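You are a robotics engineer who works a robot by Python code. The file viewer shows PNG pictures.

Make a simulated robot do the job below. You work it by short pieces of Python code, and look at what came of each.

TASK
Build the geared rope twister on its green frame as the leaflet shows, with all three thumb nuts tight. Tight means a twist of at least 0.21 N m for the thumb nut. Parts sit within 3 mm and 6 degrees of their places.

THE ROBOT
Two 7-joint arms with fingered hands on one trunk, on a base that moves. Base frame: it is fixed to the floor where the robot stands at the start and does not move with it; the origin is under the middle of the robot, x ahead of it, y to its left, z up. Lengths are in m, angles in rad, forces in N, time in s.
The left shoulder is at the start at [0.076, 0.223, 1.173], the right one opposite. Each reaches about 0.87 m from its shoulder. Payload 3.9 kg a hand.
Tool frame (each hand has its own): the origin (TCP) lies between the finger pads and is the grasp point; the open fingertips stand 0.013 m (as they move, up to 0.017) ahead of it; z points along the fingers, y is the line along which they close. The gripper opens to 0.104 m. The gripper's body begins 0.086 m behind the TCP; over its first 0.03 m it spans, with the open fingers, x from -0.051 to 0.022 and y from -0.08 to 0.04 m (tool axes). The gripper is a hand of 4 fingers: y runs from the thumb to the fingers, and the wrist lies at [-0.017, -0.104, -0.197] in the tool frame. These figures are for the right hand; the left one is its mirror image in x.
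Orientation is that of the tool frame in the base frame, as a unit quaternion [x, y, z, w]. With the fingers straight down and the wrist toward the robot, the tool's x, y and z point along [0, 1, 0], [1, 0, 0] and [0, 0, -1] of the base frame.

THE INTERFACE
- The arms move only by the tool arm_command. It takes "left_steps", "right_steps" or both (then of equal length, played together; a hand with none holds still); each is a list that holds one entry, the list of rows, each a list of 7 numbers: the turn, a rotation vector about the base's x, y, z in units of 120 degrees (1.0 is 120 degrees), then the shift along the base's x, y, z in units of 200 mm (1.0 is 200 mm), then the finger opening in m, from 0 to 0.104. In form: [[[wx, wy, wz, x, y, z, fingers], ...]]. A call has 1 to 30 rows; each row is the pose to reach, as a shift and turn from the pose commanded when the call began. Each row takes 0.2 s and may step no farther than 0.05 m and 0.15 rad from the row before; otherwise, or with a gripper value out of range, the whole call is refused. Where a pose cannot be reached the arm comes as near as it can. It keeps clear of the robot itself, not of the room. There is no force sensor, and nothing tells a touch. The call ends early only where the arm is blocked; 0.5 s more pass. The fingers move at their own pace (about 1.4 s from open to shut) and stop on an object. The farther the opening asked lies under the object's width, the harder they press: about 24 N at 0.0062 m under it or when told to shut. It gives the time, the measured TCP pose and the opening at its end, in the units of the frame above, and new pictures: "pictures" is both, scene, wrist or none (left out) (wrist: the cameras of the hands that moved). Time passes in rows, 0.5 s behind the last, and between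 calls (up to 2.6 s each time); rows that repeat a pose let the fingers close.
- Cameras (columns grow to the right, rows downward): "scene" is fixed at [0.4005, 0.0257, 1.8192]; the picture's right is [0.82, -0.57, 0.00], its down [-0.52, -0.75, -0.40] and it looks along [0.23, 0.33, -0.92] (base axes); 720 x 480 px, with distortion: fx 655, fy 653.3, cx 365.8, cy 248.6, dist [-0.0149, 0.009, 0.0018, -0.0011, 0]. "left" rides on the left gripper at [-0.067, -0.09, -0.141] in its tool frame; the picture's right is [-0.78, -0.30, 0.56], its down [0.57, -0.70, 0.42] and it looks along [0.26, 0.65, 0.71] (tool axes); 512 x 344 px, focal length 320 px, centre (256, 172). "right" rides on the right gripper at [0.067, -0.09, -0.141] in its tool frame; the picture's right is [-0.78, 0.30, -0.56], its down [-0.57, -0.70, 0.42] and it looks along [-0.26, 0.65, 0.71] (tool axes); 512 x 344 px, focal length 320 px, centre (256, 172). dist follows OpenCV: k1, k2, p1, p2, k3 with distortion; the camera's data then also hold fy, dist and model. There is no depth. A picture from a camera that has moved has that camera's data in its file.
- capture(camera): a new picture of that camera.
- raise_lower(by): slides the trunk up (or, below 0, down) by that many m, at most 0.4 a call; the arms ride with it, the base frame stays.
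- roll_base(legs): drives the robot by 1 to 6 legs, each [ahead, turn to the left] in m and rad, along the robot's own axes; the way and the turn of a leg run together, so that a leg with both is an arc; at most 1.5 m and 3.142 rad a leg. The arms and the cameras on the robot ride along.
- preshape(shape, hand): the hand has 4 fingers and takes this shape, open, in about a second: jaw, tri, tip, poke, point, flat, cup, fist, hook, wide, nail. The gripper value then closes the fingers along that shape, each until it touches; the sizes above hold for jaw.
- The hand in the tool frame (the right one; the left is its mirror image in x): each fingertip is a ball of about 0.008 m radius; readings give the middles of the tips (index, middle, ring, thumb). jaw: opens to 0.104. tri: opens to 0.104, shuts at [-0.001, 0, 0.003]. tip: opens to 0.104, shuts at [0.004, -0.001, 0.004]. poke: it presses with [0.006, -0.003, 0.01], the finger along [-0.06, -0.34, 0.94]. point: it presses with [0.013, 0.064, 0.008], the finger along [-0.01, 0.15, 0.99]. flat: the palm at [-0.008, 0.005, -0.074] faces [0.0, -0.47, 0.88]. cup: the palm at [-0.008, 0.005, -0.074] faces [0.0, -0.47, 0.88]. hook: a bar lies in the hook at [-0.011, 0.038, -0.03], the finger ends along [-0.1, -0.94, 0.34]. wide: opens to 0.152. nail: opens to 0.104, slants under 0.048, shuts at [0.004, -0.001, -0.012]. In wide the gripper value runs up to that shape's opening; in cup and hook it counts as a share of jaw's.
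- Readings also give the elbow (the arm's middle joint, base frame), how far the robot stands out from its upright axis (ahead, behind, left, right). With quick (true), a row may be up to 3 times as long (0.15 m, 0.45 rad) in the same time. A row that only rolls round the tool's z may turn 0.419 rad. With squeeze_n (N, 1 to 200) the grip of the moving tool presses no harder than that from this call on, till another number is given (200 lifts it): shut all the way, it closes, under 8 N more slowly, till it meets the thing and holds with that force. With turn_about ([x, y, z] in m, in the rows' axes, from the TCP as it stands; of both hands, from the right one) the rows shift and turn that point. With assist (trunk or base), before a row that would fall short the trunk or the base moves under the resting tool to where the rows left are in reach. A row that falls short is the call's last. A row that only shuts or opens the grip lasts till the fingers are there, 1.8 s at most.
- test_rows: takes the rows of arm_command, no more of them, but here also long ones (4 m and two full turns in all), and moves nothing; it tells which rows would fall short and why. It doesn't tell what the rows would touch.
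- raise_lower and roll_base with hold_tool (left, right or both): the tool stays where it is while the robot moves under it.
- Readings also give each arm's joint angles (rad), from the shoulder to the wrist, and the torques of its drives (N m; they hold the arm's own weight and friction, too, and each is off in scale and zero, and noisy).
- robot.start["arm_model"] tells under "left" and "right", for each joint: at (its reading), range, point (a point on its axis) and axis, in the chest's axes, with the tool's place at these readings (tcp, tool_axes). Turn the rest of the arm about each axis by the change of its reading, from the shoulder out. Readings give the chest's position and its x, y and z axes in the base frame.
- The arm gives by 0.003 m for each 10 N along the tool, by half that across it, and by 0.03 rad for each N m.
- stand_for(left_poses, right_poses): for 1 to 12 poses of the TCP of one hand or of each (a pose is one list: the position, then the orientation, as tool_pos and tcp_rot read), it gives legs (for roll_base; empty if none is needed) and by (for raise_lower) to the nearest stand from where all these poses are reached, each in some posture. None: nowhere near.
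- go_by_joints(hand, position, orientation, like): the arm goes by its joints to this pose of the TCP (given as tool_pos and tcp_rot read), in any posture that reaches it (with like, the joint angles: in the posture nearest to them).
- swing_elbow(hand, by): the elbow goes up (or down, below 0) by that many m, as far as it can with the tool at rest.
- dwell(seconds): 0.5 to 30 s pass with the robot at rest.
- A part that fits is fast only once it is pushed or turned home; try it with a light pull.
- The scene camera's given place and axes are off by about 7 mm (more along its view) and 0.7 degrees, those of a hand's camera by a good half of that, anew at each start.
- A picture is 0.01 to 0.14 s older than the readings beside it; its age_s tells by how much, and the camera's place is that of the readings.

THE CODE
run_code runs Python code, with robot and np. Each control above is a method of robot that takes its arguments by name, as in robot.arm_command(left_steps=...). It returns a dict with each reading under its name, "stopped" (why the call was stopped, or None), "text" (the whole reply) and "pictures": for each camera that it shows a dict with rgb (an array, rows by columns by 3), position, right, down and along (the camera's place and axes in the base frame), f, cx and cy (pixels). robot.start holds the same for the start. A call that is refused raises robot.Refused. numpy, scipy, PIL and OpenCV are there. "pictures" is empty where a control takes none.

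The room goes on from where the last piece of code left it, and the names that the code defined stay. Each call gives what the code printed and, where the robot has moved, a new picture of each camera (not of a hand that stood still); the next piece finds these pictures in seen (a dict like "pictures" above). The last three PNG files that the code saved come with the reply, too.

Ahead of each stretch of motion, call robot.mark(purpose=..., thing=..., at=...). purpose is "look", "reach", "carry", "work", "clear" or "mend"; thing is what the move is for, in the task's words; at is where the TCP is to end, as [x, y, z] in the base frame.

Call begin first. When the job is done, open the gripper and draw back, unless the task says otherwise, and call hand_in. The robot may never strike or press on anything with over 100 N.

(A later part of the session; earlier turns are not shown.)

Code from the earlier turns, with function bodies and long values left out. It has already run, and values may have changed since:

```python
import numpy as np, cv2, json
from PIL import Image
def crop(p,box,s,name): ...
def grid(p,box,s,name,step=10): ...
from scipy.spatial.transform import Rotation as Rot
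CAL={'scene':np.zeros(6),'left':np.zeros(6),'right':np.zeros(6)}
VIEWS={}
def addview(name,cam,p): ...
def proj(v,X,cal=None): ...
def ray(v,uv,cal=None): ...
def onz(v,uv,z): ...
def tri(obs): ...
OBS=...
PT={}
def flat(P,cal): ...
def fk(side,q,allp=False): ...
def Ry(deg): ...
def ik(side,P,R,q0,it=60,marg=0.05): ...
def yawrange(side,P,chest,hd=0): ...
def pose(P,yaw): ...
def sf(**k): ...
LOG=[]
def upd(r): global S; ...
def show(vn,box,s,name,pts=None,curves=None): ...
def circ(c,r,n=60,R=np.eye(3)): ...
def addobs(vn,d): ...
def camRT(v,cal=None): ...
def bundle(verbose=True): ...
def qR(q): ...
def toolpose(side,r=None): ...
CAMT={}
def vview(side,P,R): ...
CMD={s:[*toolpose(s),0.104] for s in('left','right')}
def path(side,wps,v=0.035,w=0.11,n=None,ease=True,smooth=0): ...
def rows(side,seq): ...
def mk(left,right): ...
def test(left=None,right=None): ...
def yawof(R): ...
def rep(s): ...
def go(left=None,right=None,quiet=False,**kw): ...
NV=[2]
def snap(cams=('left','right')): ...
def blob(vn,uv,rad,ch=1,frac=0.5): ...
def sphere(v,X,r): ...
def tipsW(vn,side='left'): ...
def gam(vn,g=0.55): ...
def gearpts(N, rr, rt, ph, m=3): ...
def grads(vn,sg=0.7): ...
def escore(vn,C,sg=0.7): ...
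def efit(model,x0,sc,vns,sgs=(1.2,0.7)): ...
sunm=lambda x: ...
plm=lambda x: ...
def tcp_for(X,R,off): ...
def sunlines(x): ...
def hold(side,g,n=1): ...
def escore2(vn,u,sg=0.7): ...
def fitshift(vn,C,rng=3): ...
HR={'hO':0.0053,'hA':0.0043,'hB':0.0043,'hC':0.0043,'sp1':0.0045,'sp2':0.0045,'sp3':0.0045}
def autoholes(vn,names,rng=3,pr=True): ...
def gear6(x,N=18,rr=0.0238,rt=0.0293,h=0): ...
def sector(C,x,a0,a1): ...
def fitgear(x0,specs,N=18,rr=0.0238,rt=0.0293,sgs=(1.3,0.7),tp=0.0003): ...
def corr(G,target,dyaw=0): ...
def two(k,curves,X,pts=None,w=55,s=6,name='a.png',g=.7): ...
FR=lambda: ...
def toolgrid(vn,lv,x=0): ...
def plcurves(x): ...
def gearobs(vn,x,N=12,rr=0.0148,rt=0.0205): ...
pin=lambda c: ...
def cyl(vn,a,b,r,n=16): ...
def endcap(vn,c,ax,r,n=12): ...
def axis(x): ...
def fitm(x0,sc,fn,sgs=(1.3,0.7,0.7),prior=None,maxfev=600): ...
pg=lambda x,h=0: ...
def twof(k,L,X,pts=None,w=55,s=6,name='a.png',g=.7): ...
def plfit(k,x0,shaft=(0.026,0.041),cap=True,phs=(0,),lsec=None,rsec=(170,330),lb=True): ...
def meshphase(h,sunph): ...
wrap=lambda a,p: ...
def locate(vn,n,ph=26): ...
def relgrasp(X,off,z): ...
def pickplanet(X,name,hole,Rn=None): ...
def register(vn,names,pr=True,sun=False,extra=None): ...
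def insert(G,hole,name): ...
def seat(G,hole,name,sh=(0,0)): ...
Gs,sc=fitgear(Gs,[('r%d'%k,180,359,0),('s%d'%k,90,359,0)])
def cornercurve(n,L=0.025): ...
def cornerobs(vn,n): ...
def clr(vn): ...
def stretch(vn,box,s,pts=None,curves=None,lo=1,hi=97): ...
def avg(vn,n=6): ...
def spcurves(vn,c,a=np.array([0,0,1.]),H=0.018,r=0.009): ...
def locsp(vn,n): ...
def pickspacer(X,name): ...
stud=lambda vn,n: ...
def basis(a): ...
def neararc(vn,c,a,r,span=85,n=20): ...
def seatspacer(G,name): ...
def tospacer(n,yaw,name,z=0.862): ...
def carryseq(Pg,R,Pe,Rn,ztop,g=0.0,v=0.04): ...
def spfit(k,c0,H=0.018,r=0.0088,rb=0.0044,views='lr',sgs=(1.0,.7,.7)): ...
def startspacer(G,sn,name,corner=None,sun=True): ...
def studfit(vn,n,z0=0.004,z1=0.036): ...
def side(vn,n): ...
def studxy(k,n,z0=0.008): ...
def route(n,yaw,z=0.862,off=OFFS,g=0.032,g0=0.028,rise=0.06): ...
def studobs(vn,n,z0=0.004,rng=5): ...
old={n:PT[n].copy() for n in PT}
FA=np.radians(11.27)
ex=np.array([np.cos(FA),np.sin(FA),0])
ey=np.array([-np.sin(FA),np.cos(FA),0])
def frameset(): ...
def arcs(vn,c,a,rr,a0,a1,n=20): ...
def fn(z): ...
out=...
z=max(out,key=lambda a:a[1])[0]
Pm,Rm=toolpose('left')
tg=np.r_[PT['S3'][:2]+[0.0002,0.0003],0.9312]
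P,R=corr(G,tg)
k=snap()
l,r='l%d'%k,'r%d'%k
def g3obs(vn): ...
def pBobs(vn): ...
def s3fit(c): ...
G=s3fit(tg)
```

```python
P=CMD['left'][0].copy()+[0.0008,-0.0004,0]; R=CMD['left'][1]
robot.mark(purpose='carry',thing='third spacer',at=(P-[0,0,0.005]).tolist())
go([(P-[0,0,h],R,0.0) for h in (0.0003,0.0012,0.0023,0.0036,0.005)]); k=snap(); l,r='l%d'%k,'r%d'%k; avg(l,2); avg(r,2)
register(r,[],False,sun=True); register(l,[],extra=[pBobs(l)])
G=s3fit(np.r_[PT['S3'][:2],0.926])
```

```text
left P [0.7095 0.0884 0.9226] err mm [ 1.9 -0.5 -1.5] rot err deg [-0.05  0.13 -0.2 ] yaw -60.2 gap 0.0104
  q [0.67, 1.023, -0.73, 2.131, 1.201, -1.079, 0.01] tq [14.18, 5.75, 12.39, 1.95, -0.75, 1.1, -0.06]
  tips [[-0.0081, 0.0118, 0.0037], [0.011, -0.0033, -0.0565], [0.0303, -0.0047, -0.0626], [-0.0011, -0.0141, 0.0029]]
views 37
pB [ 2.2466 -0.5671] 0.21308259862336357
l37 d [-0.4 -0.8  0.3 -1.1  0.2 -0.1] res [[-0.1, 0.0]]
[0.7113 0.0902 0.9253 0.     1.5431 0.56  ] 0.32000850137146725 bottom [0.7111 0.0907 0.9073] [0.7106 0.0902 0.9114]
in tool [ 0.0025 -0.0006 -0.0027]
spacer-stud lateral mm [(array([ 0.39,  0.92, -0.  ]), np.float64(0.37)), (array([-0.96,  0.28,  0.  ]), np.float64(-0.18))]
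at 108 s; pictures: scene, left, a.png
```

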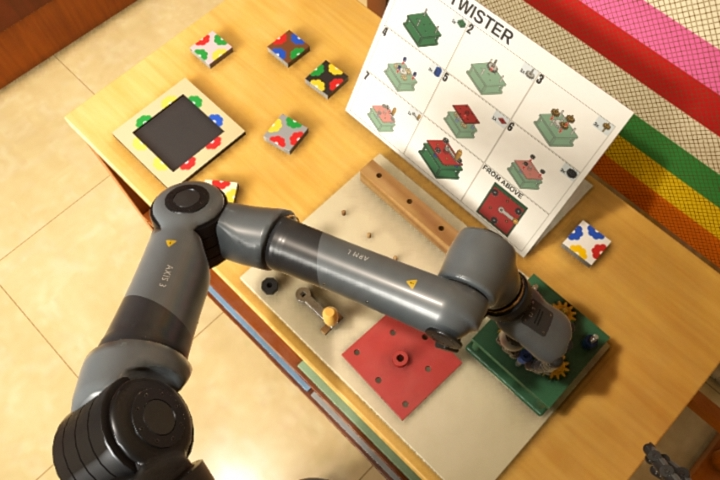

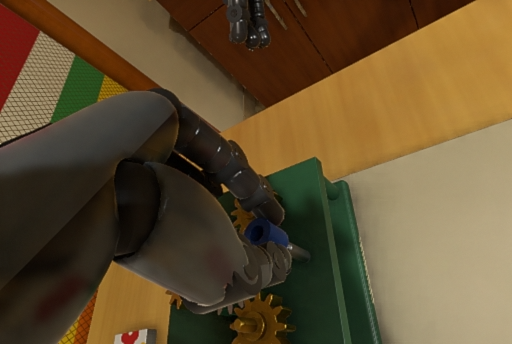

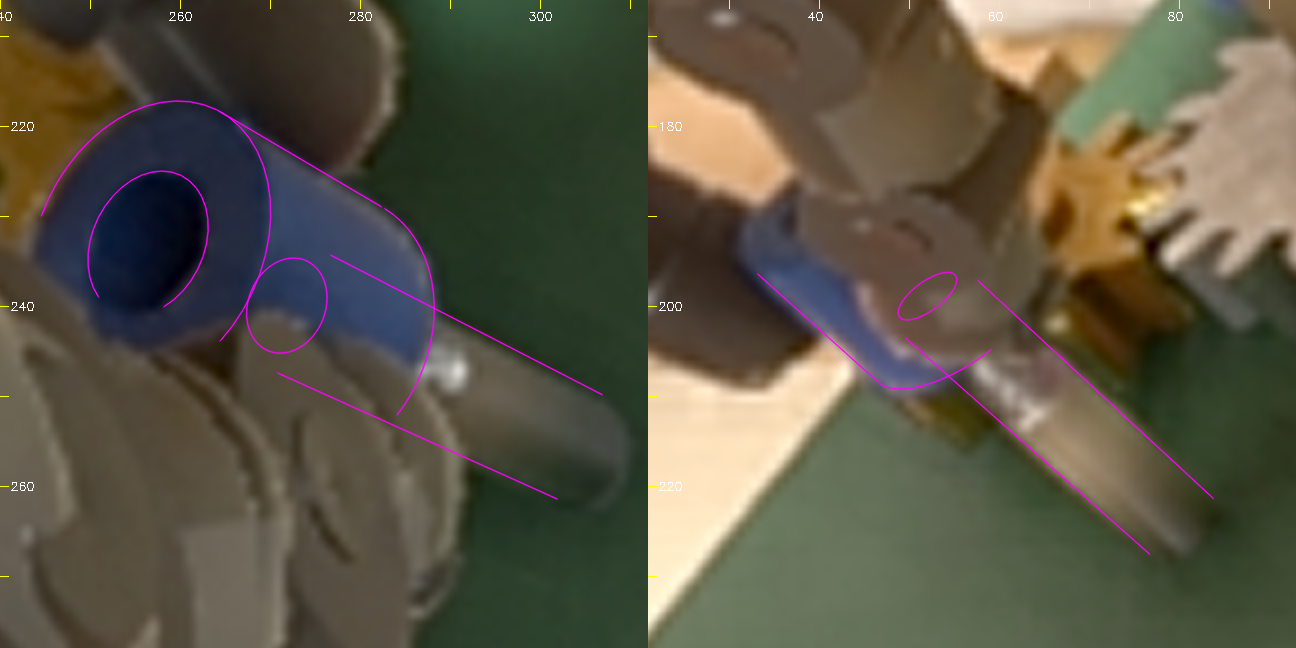

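```python
P=CMD['left'][0].copy()+[-0.0005,0,0]; R=CMD['left'][1]; dz=G[2]-0.8918
robot.mark(purpose='carry',thing='third spacer',at=(P-[0,0,dz]).tolist())
go([(P-[0,0,dz*f],R,0.0) for f in (0.12,0.32,0.55,0.76,0.92,1)])
robot.mark(purpose='clear',thing='third spacer',at=(P+[0,0,0.03]).tolist())
go(hold('left',0.025),quiet=True)
cs,pp=toolgrid('r27','l27',-0.004)
show(gam('r27',.5),(20,80,110,170),10,'a.png',pp,cs+[sphere(VIEWS['r27'],X,0.008) for X in tipsW('l27')[[0,3]]]);
hp={n:PT[n]-PT['boss'] for n in['rh1','rh2','rh3','rh4','rh5','rh6','rc1','rc2','rc3','rc4']}
for n,v in hp.items(): print(n,np.round(v*1000,1),round(np.hypot(*v[:2])*1000,1),round(np.degrees(np.arctan2(v[1],v[0])),1))
def yawpath(wps,v=0.04,w=7.0):
    """waypoints (P,yaw in deg,g), the yaw running on without wrapping"""
    out=[]; 
    for (Pa,ya,ga),(Pb,yb,gb) in zip(wps,wps[1:]):
        m=max(1,int(np.ceil(abs(yb-ya)/60)))
        out+=[(np.array(Pa)+(np.array(Pb)-Pa)*i/m,Ry(ya+(yb-ya)*i/m),gb) for i in range(1,m+1)]
    return out
P0_=CMD['left'][0].copy(); B=PT['boss']
for y1 in (-150,-170,80):
    y2=y1+183 if y1<0 else y1-177
    w=yawpath([(P0_,-60,.03),(P0_+[0,0,.06],-60,.03),(np.r_[B[:2],.93],y1,.04),(np.r_[B[:2],.831],y1,.04),(np.r_[B[:2],.96],y1,.04),(np.r_[PT['hO'][:2],.97],y2,.04),(np.r_[PT['hO'][:2],.91],y2,.04)])
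    # rows as turns from the start, unwrapped
    rr=[]; yy=-60
    for P_,R_,g in w:
        yy+=wrap(yawof(R_)-yy,360); rr.append([0,0,(yy+60)/120,*((P_-P0_)/0.2),g])
    print(y1,y2,robot.test_rows(left_steps=[[list(map(float,x)) for x in rr]])['text'])
```

```text
left P [0.707  0.0881 0.8903] err mm [-0.1 -0.8 -0.3] rot err deg [-0.05  0.13 -0.2 ] yaw -60.2 gap 0.0091
  q [0.625, 1.0, -0.771, 2.103, 1.14, -1.026, -0.01] tq [14.1, 5.87, 12.44, 2.29, -0.86, 1.09, -0.04]
  tips [[-0.008, 0.0107, 0.004], [0.011, -0.0033, -0.0565], [0.0303, -0.0047, -0.0626], [0.001, -0.0137, 0.0029]]
rh1 [ 16.3  41.8 -14.1] 44.9 68.7
rh2 [ 53.   8. -14.] 53.6 8.6
rh3 [ 27.9 -35.1 -14.1] 44.8 -51.5
rh4 [-31.5 -59.3 -14.1] 67.2 -118.0
rh5 [-44.5  -7.  -14. ] 45.0 -171.0
rh6 [-47.7  47.4 -14.1] 67.3 135.2
rc1 [ 56.5  76.8 -14.3] 95.4 53.7
rc2 [ 77.1 -57.2 -14.2] 96.0 -36.6
rc3 [-49.6 -76.3 -14.1] 91.0 -123.0
rc4 [-70.   58.  -14.2] 90.9 140.4
-150 33 every row is in reach
left fingertips at the last pose, as now bent (base frame): [[0.786, 0.104, 0.906], [0.755, 0.107, 0.956], [0.742, 0.121, 0.965], [0.746, 0.09, 0.907]]
-170 13 every row is in reach
left fingertips at the last pose, as now bent (base frame): [[0.785, 0.097, 0.906], [0.757, 0.11, 0.956], [0.75, 0.127, 0.965], [0.743, 0.096, 0.907]]
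80 -97 left hand would fall short: row 4, 5, 6, 7 (row 4: the arm would meet the robot's body; short by 0.039 m and 0.559 rad; another posture of the arm reaches the last pose; with assist the robot looks for a place from which the rows are in reach)
left fingertips at the last pose, as now bent (base frame): [[0.753, 0.082, 0.906], [0.774, 0.104, 0.956], [0.793, 0.105, 0.965], [0.766, 0.122, 0.907]]
at 111 s; pictures: scene, left, a.png
```

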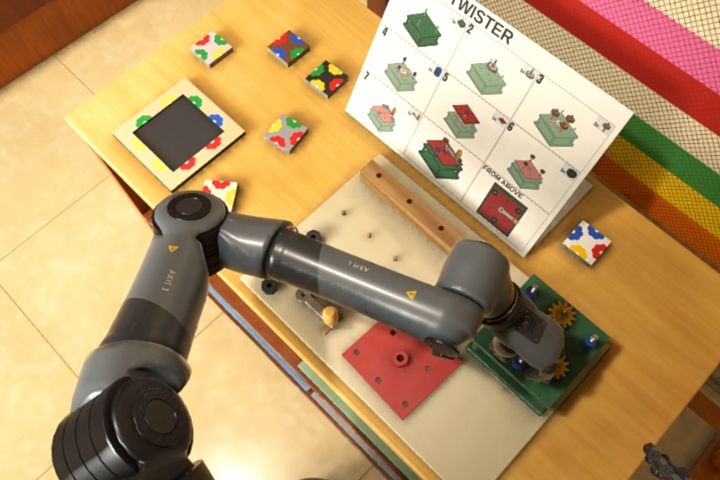

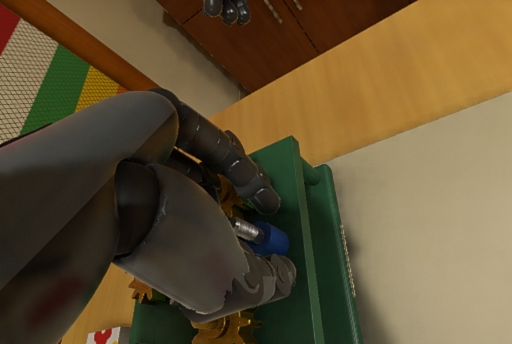

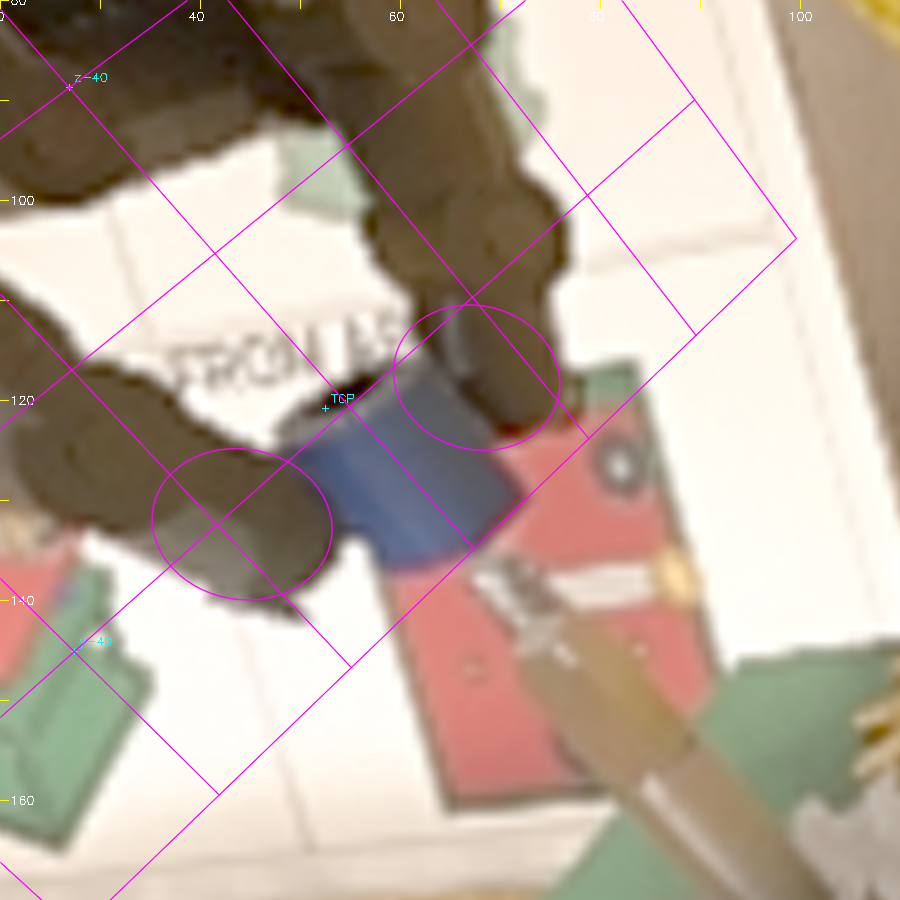

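```python
OFFT=[0.001,0.0005,0]
Ph=tcp_for([*B[:2],0.885],Ry(-170),OFFT)
robot.mark(purpose='reach',thing='red plate',at=Ph.tolist())
w=[(P0_+[0,0,0.035],Ry(-60),0.025),(P0_+[-0.003,0.003,0.062],Ry(-63),0.03),(P0_+[-0.035,0.03,0.075],Ry(-88),0.06),(np.r_[Ph[:2]+[0.03,-0.025],0.945],Ry(-135),0.104),(Ph+[0,0,0.02],Ry(-162),0.104),(Ph,Ry(-170),0.104)]
go(path('left',w,w=0.125,smooth=1),quiet=True)
upd(robot.preshape(shape='tri',hand='left')); rep('left'); k=snap(('left','right','scene')); l='l%d'%k
RH=['rh1','rh2','rh3','rh4','rh5','rh6']
plc=[circ(PT[n],0.005) for n in RH]+[circ(B,0.0053),circ(B,0.012),np.array([PT[n] for n in('rc1','rc2','rc3','rc4','rc1')])]
show(gam(l,.7),(200,90,470,344),4.4,'a.png',None,plc);
show(gam('r%d'%k,.7),(20,110,190,240),7,'b.png');
```

```text
left P [0.5824 0.2019 0.8849] err mm [-0.8  1.  -0.1] rot err deg [-0.07 -0.09  0.14] yaw -169.9 gap 0.0995
  q [0.845, 1.133, -0.899, 2.023, 1.957, -1.82, -1.88] tq [14.55, 6.95, 11.67, 1.14, -0.06, -0.39, -0.04]
  tips [[-0.012, 0.0592, 0.0032], [0.0118, 0.055, 0.0045], [0.0297, -0.0075, -0.0545], [0.0, -0.0603, 0.001]]
views 38
at 116 s; pictures: scene, left, a.png, b.png
```

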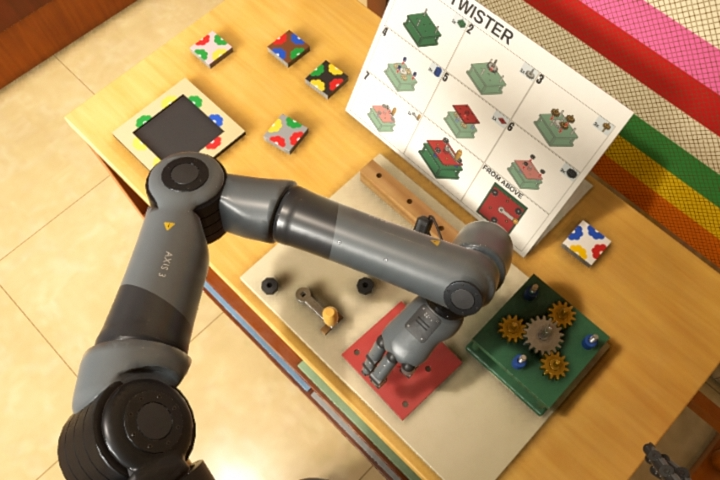

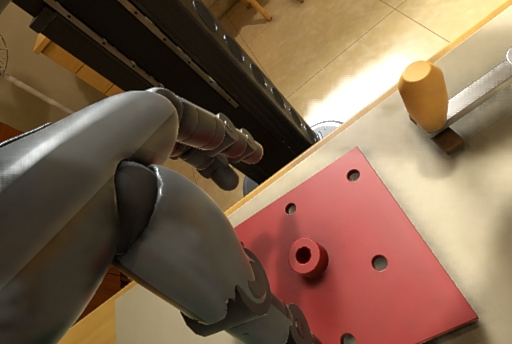

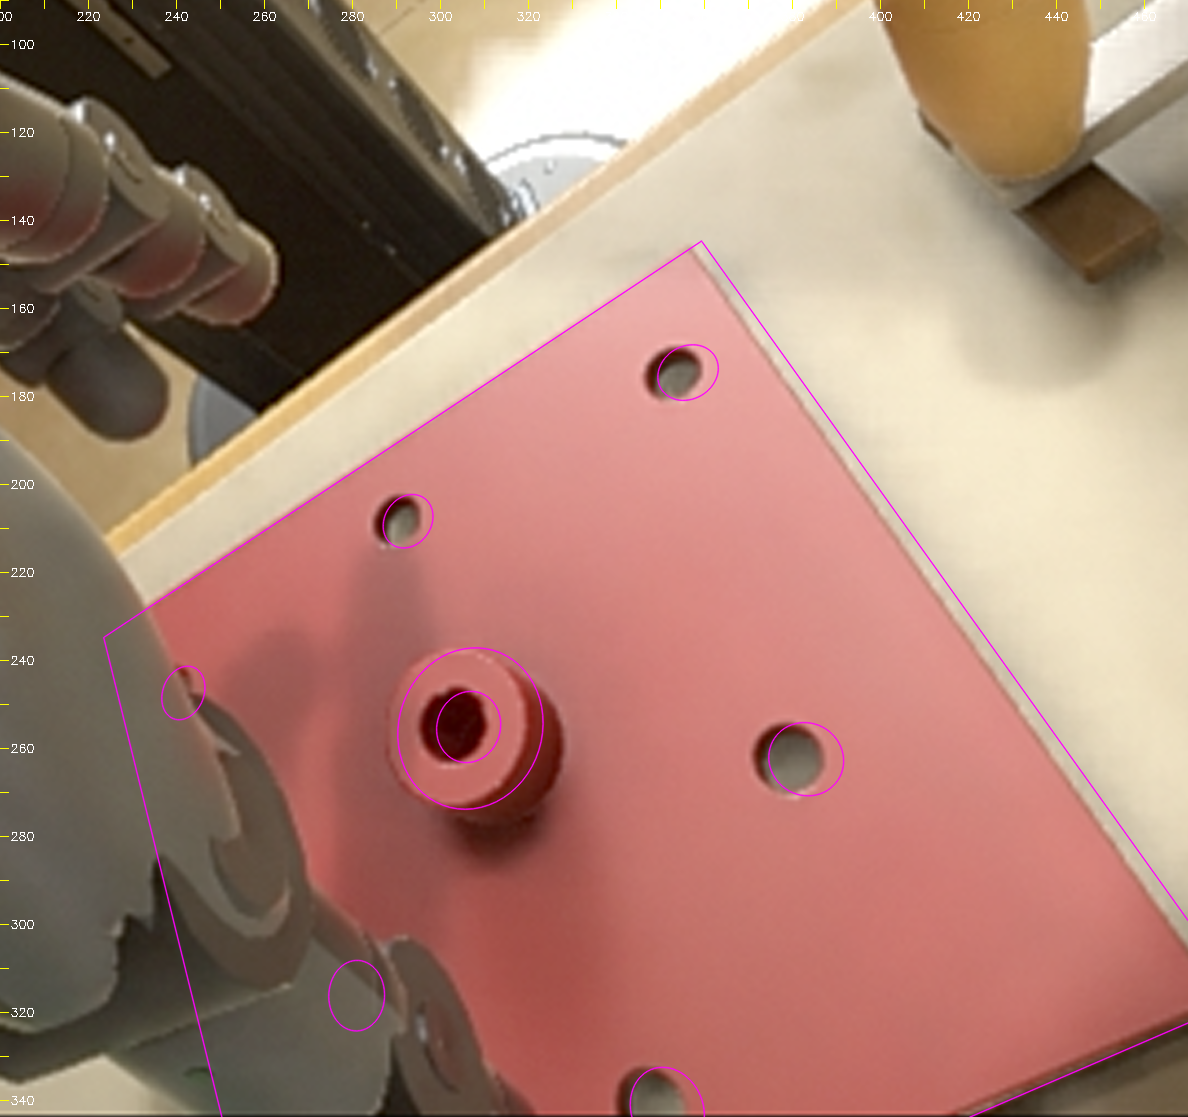

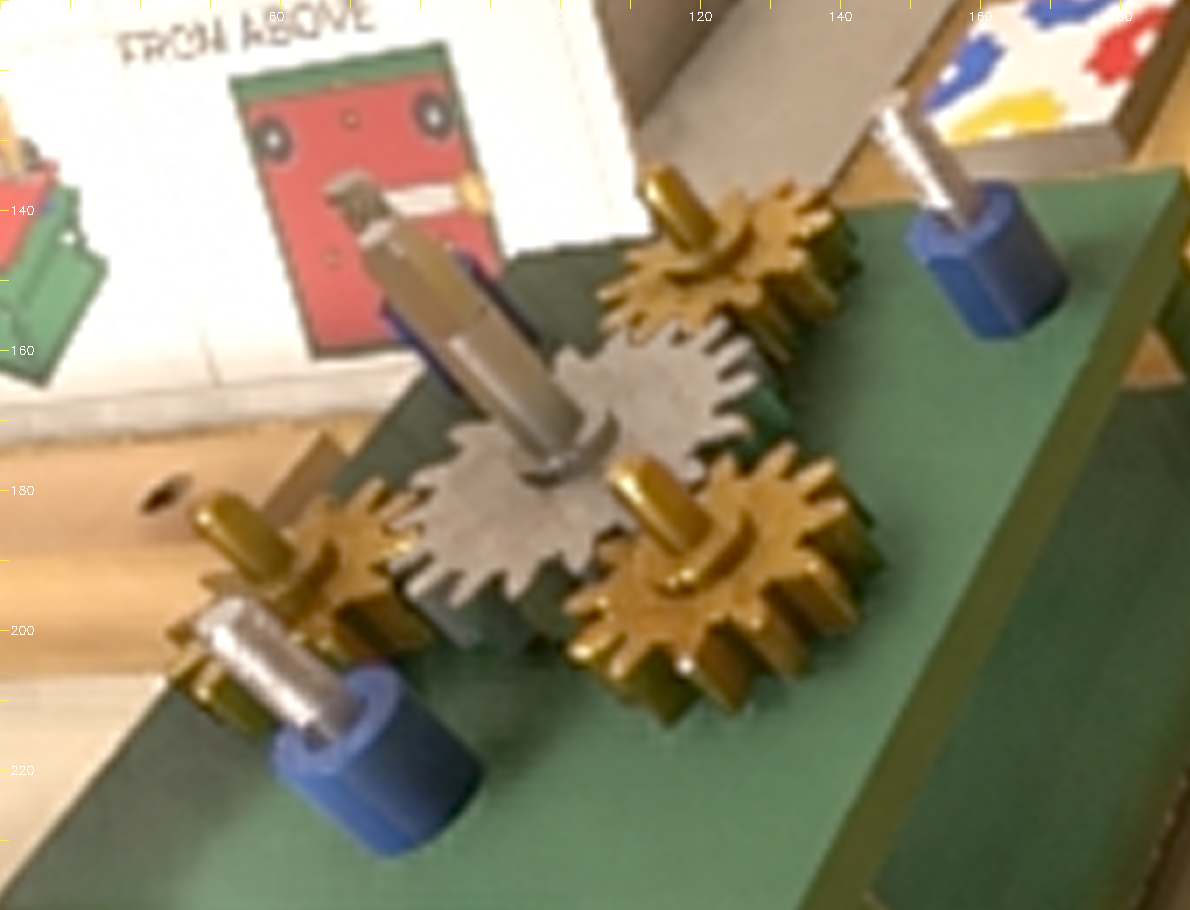

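```python
for n in RH: HR[n]=0.0048
HR['boss']=0.0053
addobs('l38',autoholes('l38',['rh1','rh5','rh6','boss'],rng=5)); addobs('l38',dict(rc4=(357.3,146.3),knob=(418.5,72.5)))
OBS['knob'].pop('l38')
for vn in ['l34','r0','l0','s0']:
    names=[n for n in RH+['boss'] if vn in OBS[n] and min(OBS[n][vn])>6 and OBS[n][vn][0]<VIEWS[vn]['rgb'].shape[1]-6]
    o=autoholes(vn,names,rng=1,pr=False); print(vn,{n:np.round(np.array(o[n])-OBS[n][vn],1).tolist() for n in o})
    addobs(vn,{n:o[n] for n in o if np.abs(np.array(o[n])-OBS[n][vn]).max()<0.8})
old={n:PT[n].copy() for n in PT}
bundle(False)
for n in ['hO','hA','sun','pB','boss','n1','n2','n3','ck','S1','S2','S3']+RH: print(n,PT[n],np.round((PT[n]-old[n])*1000,1),{vn:np.round(proj(VIEWS[vn],PT[n])-uv,1).tolist() for vn,uv in OBS[n].items() if abs(proj(VIEWS[vn],PT[n])-uv).max()>.5})
```

```text
l38 rh1 [379.  262.2] [-4.  -0.2] 0.448
l38 rh5 [290.3 208.3] [-2.3 -0. ] 0.466
l38 rh6 [352.8 174.9] [-3.4  0.4] 0.53
l38 boss [302.9 254.7] [-3.4 -0.3] 0.592
l34 {'rh1': [0.5, 0.2], 'rh2': [0.1, 0.4], 'rh5': [0.1, 0.3], 'rh6': [0.2, 0.1], 'boss': [0.4, -0.4]}
r0 {'rh2': [-0.0, -0.1], 'rh3': [0.1, -0.4], 'rh4': [-0.3, -0.5], 'boss': [-0.1, 0.2]}
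l0 {'rh1': [0.1, -0.3], 'rh2': [-0.3, -0.5], 'rh6': [0.1, -0.1], 'boss': [-0.0, -0.2]}
s0 {'rh1': [0.0, -0.2], 'rh2': [0.1, -0.4], 'rh3': [-0.2, -0.3], 'rh4': [-0.2, 0.0], 'rh5': [-0.0, -0.1], 'rh6': [-0.1, 0.1], 'boss': [0.0, -0.0]}
{'scene': array([-0.0102, -0.0098, -0.0104,  0.0064, -0.0036,  0.0152]), 'left': array([-0.0058, -0.0085,  0.0017, -0.0016,  0.0004,  0.0043]), 'right': array([ 0.0046,  0.0009, -0.0083,  0.0024, -0.0052, -0.0055])} cost 140.08027615797792
{'r0': [-1.7, -0.8, -0.9, -0.1, 0.4, -0.3], 'r1': [-0.8, -0.6, -0.1, -0.3, 0.5, -0.1], 'r2': [0.5, 0.5, -0.4, 0.1, -0.3, 0.2], 'l2': [-0.3, -1.3, 0.9, -0.3, 0.3, -0.1], 'l3': [-0.2, 0.0, 0.2, 0.0, 0.1, 0.4], 'r5': [0.7, 0.7, 0.2, 0.2, -0.2, 0.1], 'l11': [-0.4, 0.9, -0.4, 0.5, 0.1, -0.0], 'l0': [1.2, 0.8, -0.1, -0.0, -0.3, -0.2], 'l5': [0.3, 0.5, 0.4, -0.2, -0.1, -0.2], 'l8': [0.8, -0.9, 0.2, -0.3, -0.2, 0.1], 'l6': [-0.6, 0.5, 0.0, 0.2, 0.2, -0.4], 'l7': [0.4, 0.7, 0.1, 0.4, -0.1, 0.0], 'l16': [-0.7, -0.3, 0.5, -0.0, 0.5, 0.4], 'l21': [-0.4, 0.6, -0.1, 0.3, 0.2, -0.1], 'l1': [-0.5, -0.7, 0.5, -0.3, 0.1, -0.0], 'l35': [0.9, -0.3, -0.6, -0.1, -0.5, 0.0], 'l34': [0.4, -1.3, -0.3, -0.4, -0.5, 0.3], 'l38': [0.1, 0.7, -0.7, 0.4, -0.1, -0.3], 'l29': [-0.1, -0.1, 0.0, -0.1, 0.1, -0.0], 'l26': [-0.5, 1.0, -0.5, 0.4, 0.1, 0.0], 'l17': [-0.8, -1.0, 0.2, -0.5, 0.4, 0.1], 'l27': [0.2, -0.5, -0.4, -0.2, -0.2, 0.1], 'r11': [0.6, 0.0, 0.3, 0.0, -0.2, 0.0], 'r27': [0.9, 0.3, 0.4, 0.1, -0.3, 0.0]}
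hO [0.7631 0.1001 0.8721] [-0.4 -0.6 -0.1] {}
hA [0.8074 0.109  0.8722] [-0.4 -0.6 -0.1] {}
sun [0.7632 0.1004 0.8859] [-0.3 -0.6 -0.2] {}
pB [0.733  0.1337 0.8858] [-0.3 -0.6 -0.3] {}
boss [0.5822 0.1991 0.8301] [-0.6 -0.8  0.3] {}
n1 [0.4789 0.4138 0.824 ] [-0.4 -0.6 -0.3] {}
n2 [0.5816 0.4453 0.8241] [-0.4 -0.6 -0.3] {}
n3 [0.6053 0.3279 0.8241] [-0.4 -0.6 -0.3] {}
ck [0.5154 0.3713 0.8235] [-0.4 -0.6 -0.2] {}
S1 [0.7917 0.1609 0.9112] [-0.4 -0.5 -0.2] {}
S2 [0.8134 0.0556 0.9111] [ 0.2 -0.1 -0.3] {}
S3 [0.7104 0.0895 0.9112] [-0.2 -0.7 -0.2] {'r0': [0.3, 0.6], 'r1': [-1.0, 0.6]}
rh1 [0.5986 0.2409 0.8157] [-0.6 -0.7 -0.1] {}
rh2 [0.6358 0.2074 0.8157] [-0.1 -0.5 -0.1] {}
rh3 [0.6104 0.1643 0.8156] [-0.3 -0.5 -0. ] {}
rh4 [0.551  0.1403 0.8156] [-0.3 -0.2 -0.1] {}
rh5 [0.5379 0.1924 0.8157] [-0.5 -0.5 -0.1] {}
rh6 [0.5346 0.2465 0.8156] [-0.5 -0.8 -0.1] {}
at 116 s; pictures: none, as the robot has not moved
```

```python
frameset(); Gs[:3]=PT['sun']
def truepose(vn,side='left'):
    Rc,tc=camRT(VIEWS[vn]); e=CAL[side]; Rt0,tt0=CAMT[side]
    Rtc=Rt0@Rot.from_rotvec(e[:3]).as_matrix(); ttc=tt0+Rt0@e[3:]
    R=Rc@Rtc.T; return tc-R@ttc,R
Pt,Rt=truepose('l38'); print('true-cmd mm',(Pt-CMD['left'][0])*1000)
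B=PT['boss']; R=CMD['left'][1]
Pg=tcp_for([*B[:2],0.8305],R,OFFT); Pg[:2]-=0.5*(Pt-CMD['left'][0])[:2]
robot.mark(purpose='reach',thing='red plate',at=Pg.tolist())
go(path('left',[(Pg+[0,0,0.022],R,0.04),(Pg,R,0.04)],v=0.011)); k=snap(('left',))
go(hold('left',0.0),squeeze_n=16); k2=snap(('left',))
plc=[circ(PT[n],0.0048) for n in RH]+[circ(B,0.0053),circ(B,0.0115),np.array([PT[n] for n in('rc1','rc2','rc3','rc4','rc1')])]
Image.fromarray(np.hstack([show(gam('l%d'%kk,.7),(215,110,400,300),3.6,None,None,plc) for kk in(k,k2)])).save('a.png')
```

```text
true-cmd mm [ 0.8681 -0.4629  0.9102]
left P [0.5817 0.2004 0.8317] err mm [-0.4 -0.   1.2] rot err deg [ 0.01 -0.16  0.14] yaw -169.9 gap 0.0385
  q [0.798, 1.08, -0.983, 1.967, 1.841, -1.751, -1.941] tq [13.17, 7.16, 10.82, 1.55, -0.16, -0.09, -0.03]
  tips [[-0.0091, 0.0263, 0.0035], [0.0108, 0.0263, 0.0051], [0.0297, -0.0075, -0.0545], [-0.0005, -0.0287, 0.0032]]
views 39
left P [0.5822 0.2004 0.832 ] err mm [ 0.1 -0.   1.5] rot err deg [ 0.03 -0.32 -0.02] yaw -170.0 gap 0.0244
  q [0.798, 1.08, -0.983, 1.967, 1.841, -1.751, -1.941] tq [13.27, 7.07, 10.0, 1.58, 0.02, -0.27, -0.04]
  tips [[-0.0089, 0.0202, 0.0045], [0.0106, 0.02, 0.004], [0.0297, -0.0075, -0.0545], [0.0, -0.0216, 0.0027]]
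views 40
at 118 s; pictures: scene, left, a.png
```

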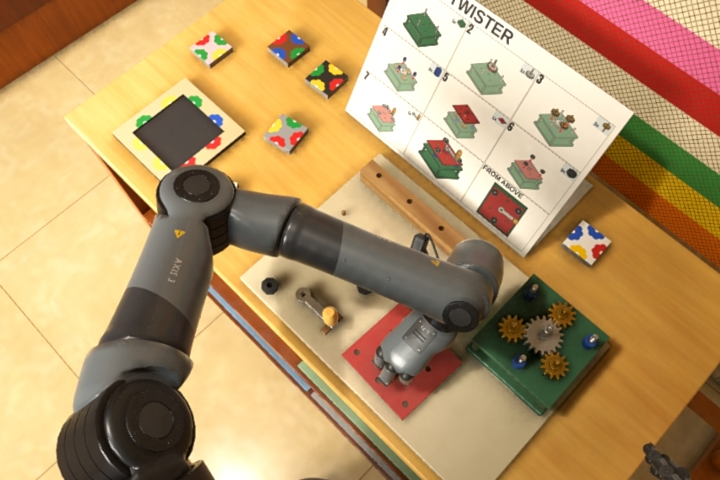

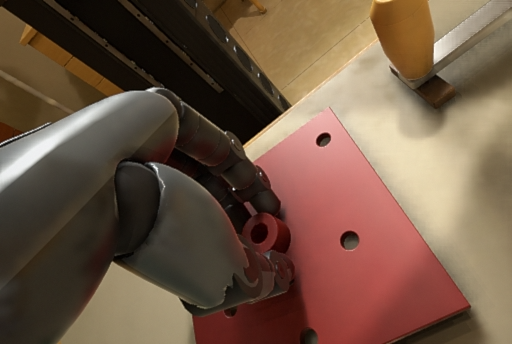

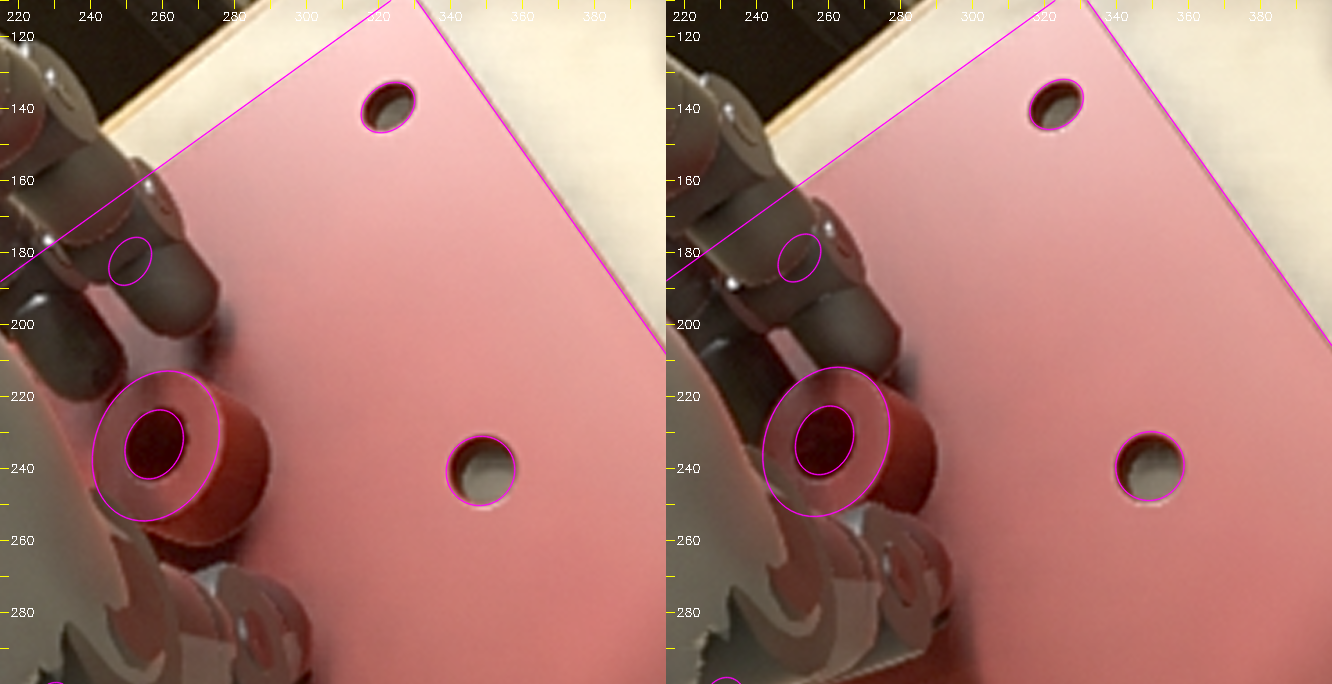

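```python
print([x['time'] for x in LOG[-4:]])
r_=robot.capture(camera='left'); print(r_['text'])
v=addview('l41','left',r_['pictures']['left']); NV[0]=42
Image.fromarray(np.hstack([stretch(vn,(225,170,315,300),7) for vn in('l40','l41')])).save('a.png')
```

```text
[114.8, 115.7, 117.6, 118.3]
taken
at 118 s; pictures: a.png
```

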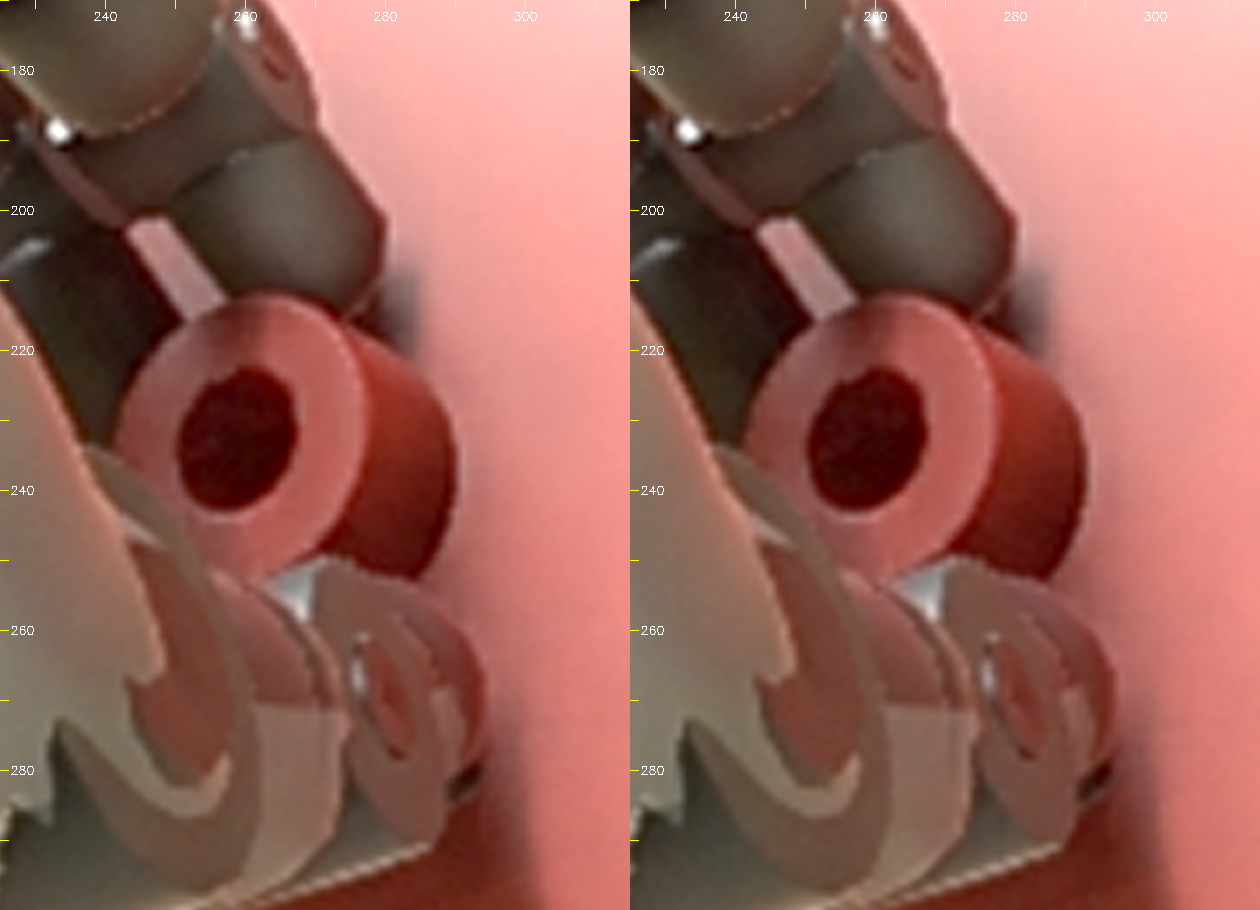

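```python
go(hold('left',0.0,3)); k=snap(('left',)); print(S['time'])
Image.fromarray(np.hstack([stretch(vn,(225,170,315,300),7) for vn in('l40','l%d'%k)])).save('a.png')
```

```text
left P [0.5817 0.2005 0.8317] err mm [-0.4  0.1  1.2] rot err deg [0.   0.   0.14] yaw -169.9 gap 0.0142
  q [0.798, 1.08, -0.983, 1.965, 1.843, -1.752, -1.941] tq [13.35, 6.75, 10.83, 1.65, -0.06, 0.06, -0.12]
  tips [[-0.0084, 0.0151, 0.0033], [0.0109, 0.0153, 0.0036], [0.0298, -0.0072, -0.061], [0.0, -0.0155, 0.0033]]
views 42
119.6
at 120 s; pictures: scene, left, a.png
```

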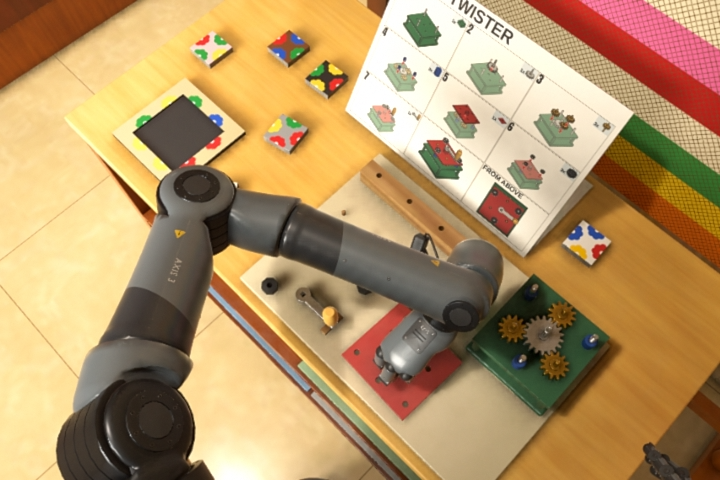

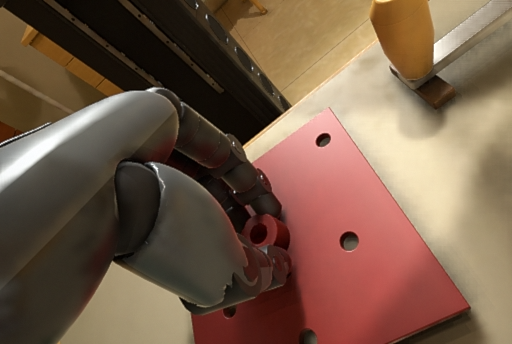

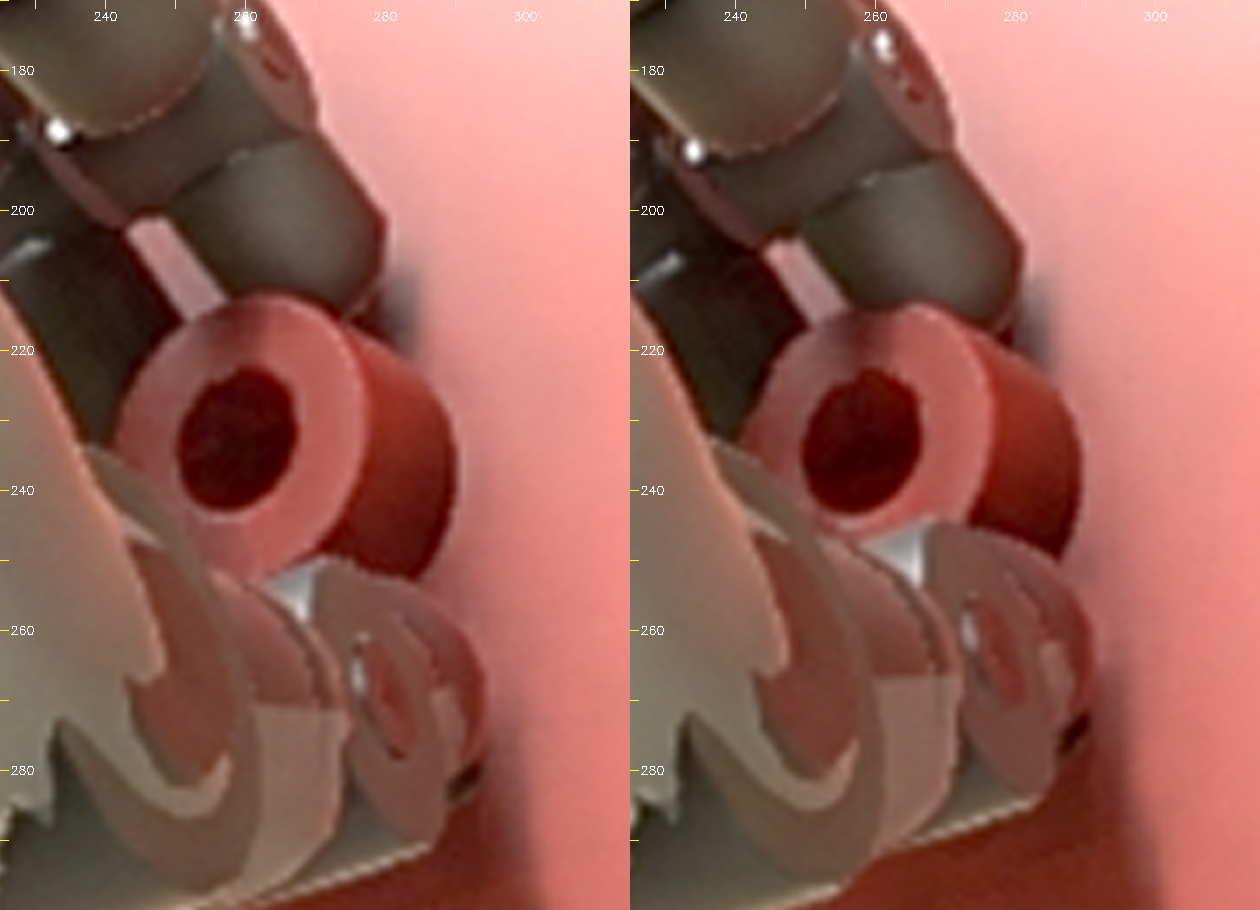

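```python
# plate model in its own frame: origin at the middle of the top face under the boss, x toward the far small gear
PA=np.radians(11.27-182.6); Rp0=Rot.from_euler('z',PA).as_matrix(); O0=np.r_[B[:2],0.8157]
PM={n:Rp0.T@(PT[n]-O0) for n in RH+['boss','rc1','rc2','rc3','rc4']}
for n in PM: print(n,np.round(PM[n]*1000,1))
def Rof(x): return Rot.from_rotvec(np.radians([x[4],x[5],0])).as_matrix()@Rot.from_euler('z',x[3],degrees=True).as_matrix()
def line(a,b,f0=0,f1=1,n=20): return a+(b-a)*np.linspace(f0,f1,n)[:,None]
def plate_l(x):
    T=lambda C:C@Rof(x).T+x[:3]
    return [T(circ(PM['rh1'],.0048,24)),T(circ(PM['rh6'],.0048,24)),T(circ(PM['boss'],.0053,24)),T(line(PM['rc4'],PM['rc1'])),T(line(PM['rc4'],PM['rc3'],0,.4))]
def inhand(vn,x0):
    x,s=fitm(x0,[.0007,.0007,.0007,.5,.5,.5],lambda z:[(vn,C,w) for C,w in zip(plate_l(z),(1.5,1.5,1.5,2,1))],sgs=(2,1,.7,.7))
    Pm,Rm=truepose(vn); print(vn,round(s,3),'in tool mm',np.round(Rm.T@(x[:3]-Pm)*1000,1),'tilt in tool',np.round(np.degrees(Rm.T@Rof(x)[:,2])[:2],2),'yaw rel',round(wrap(x[3]-yawof(Rm),360),2)); return x
x42=inhand('l42',np.r_[O0,np.degrees(PA),0,0])
Pg=CMD['left'][0].copy(); R=CMD['left'][1]
robot.mark(purpose='carry',thing='red plate',at=(Pg+[0,0,0.015]).tolist())
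go([(Pg+[0,0,h],R,0.0) for h in (0.002,0.006,0.011,0.015)]); k=snap(('left',)); l='l%d'%k
Pm,_=toolpose('left'); x=inhand(l,x42+np.r_[Pm-toolpose('left',VIEWS['l42']['S'])[0],0,0,0])
show(gam(l,.7),(215,90,480,344),4,'a.png',None,plate_l(x));
```

```text
rh1 [-22.5 -38.9  -0. ]
rh2 [-54.3  -0.1   0. ]
rh3 [-22.7  38.6  -0.1]
rh4 [39.7 53.4 -0.1]
rh5 [44.8  0.   0. ]
rh6 [ 39.9 -54.   -0.1]
boss [ 0.   0.  14.4]
rc1 [-67.7 -67.5  -0.2]
rc2 [-67.9  68.1  -0.1]
rc3 [60.3 67.9 -0.1]
rc4 [ 59.9 -67.7  -0.4]
l42 0.423 in tool mm [ 1.   0.8 16.3] tilt in tool [0.48 0.25] yaw rel -1.32
left P [0.5827 0.2002 0.8454] err mm [ 0.6 -0.2 -0.1] rot err deg [0.   0.   0.14] yaw -169.9 gap 0.014
  q [0.81, 1.096, -0.962, 1.986, 1.873, -1.768, -1.923] tq [15.53, 6.58, 12.36, 1.39, -0.05, -0.61, -0.02]
  tips [[-0.0084, 0.0151, 0.0033], [0.0109, 0.0153, 0.0036], [0.0302, -0.0037, -0.0649], [0.0011, -0.0156, 0.0025]]
views 43
l43 0.435 in tool mm [ 1.2  0.2 16. ] tilt in tool [1.63 0.94] yaw rel -4.7
at 121 s; pictures: scene, left, a.png
```

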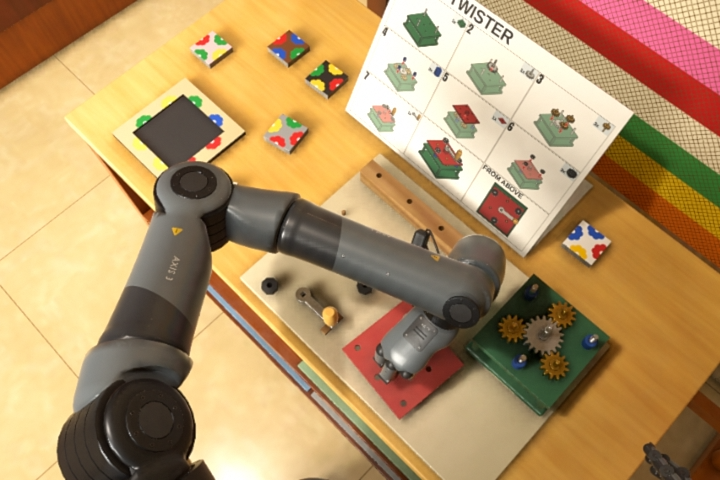

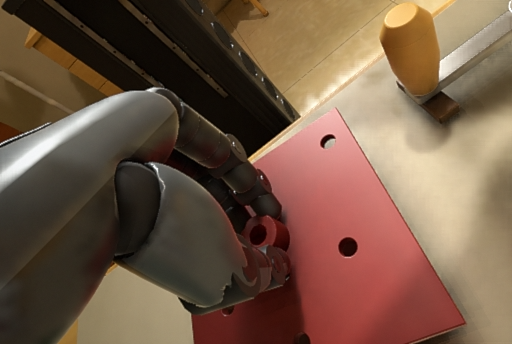

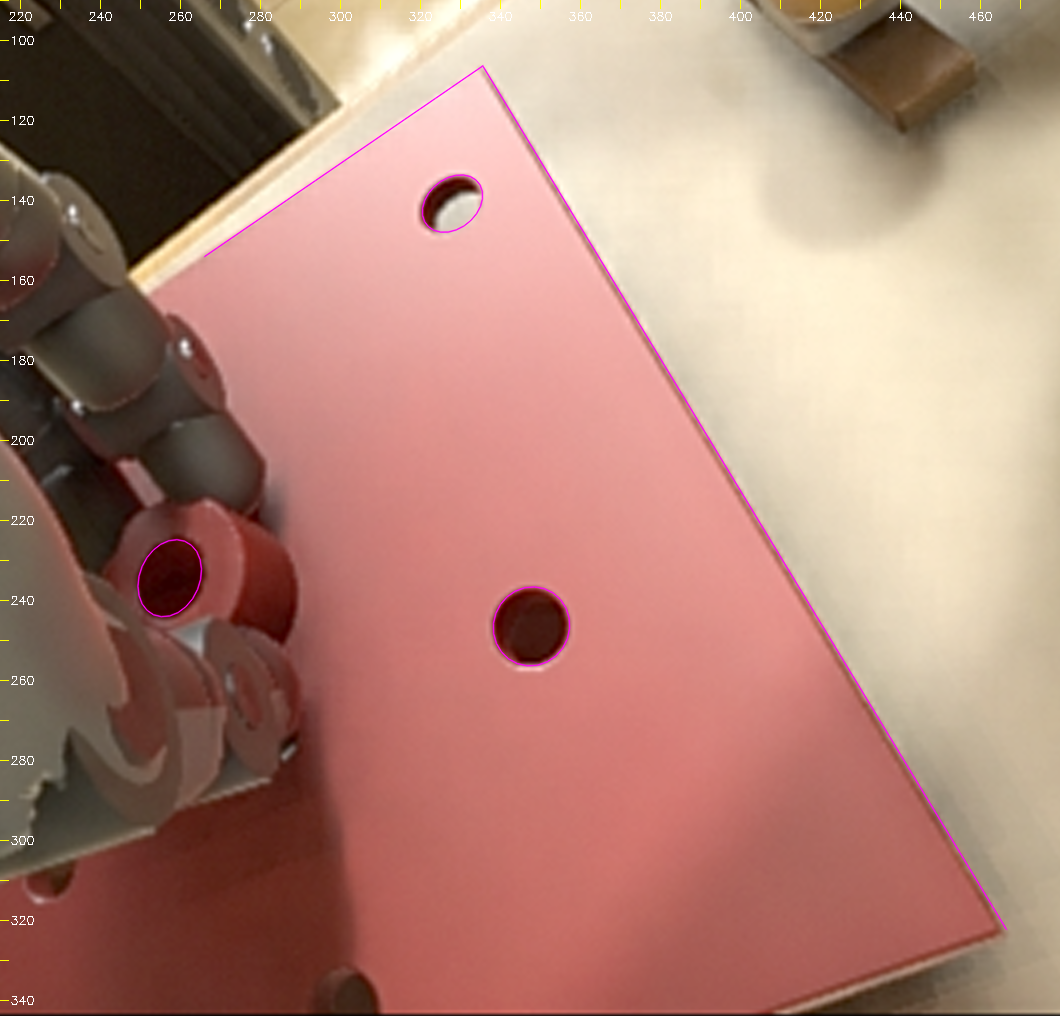

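```python
def rows(side,seq):
    P0_,R0_,_=CMD[side]; out=[]; prev=np.zeros(3)
    for P,R,g in seq:
        w=Rot.from_matrix(R@R0_.T).as_rotvec(); n=np.linalg.norm(w)
        if n>1 and w@prev<0: w=w*(1-2*np.pi/n)
        prev=w; out.append(list(map(float,np.r_[w/np.radians(120),(P-P0_)/0.2,g])))
    return [out]
ss=lambda t:np.clip(t,0,1)**2*(3-2*np.clip(t,0,1))
P0_=CMD['left'][0].copy(); y0=-170; y1=11.27+4.7; Pe=tcp_for([*PT['hO'][:2],0.942],Ry(y1),[0.0012,0.0002,0.016])
sp=np.r_[0.1,0.35,0.7,np.ones(22),0.7,0.4,0.15]; fy=np.cumsum(sp)/sp.sum(); seq=[]
for i in range(28):
    t=(i+1)/28; P=P0_+(Pe-P0_)*[1,1,0]*ss((t-0.3)/0.62); P[2]=P0_[2]+(0.975-P0_[2])*ss(t/0.42)-(0.975-Pe[2])*ss((t-0.82)/0.18)
    seq.append((P,Ry(y0+(y1-y0)*fy[i]),0.0))
print(np.array([np.r_[p,yawof(R)] for p,R,_ in seq])[::2]); test(seq);
```

```text
[[   0.5821    0.2004    0.8481 -169.2378]
 [   0.5821    0.2004    0.8665 -161.235 ]
 [   0.5821    0.2004    0.8958 -145.9916]
 [   0.5821    0.2004    0.9285 -130.7481]
 [   0.5827    0.2001    0.9569 -115.5047]
 [   0.5931    0.1943    0.9734 -100.2612]
 [   0.6135    0.1828    0.975   -85.0178]
 [   0.6407    0.1676    0.975   -69.7744]
 [   0.6714    0.1504    0.975   -54.5309]
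 [   0.7022    0.1331    0.975   -39.2875]
 [   0.7299    0.1176    0.975   -24.044 ]
 [   0.751     0.1058    0.975    -8.8006]
 [   0.7623    0.0995    0.9689    6.4428]
 [   0.7633    0.0989    0.9597   14.8267]]
every row is in reach
left fingertips at the last pose, as now bent (base frame): [[0.78, 0.095, 0.954], [0.775, 0.114, 0.954], [0.752, 0.127, 1.023], [0.748, 0.096, 0.955]]
at 121 s; pictures: scene
```

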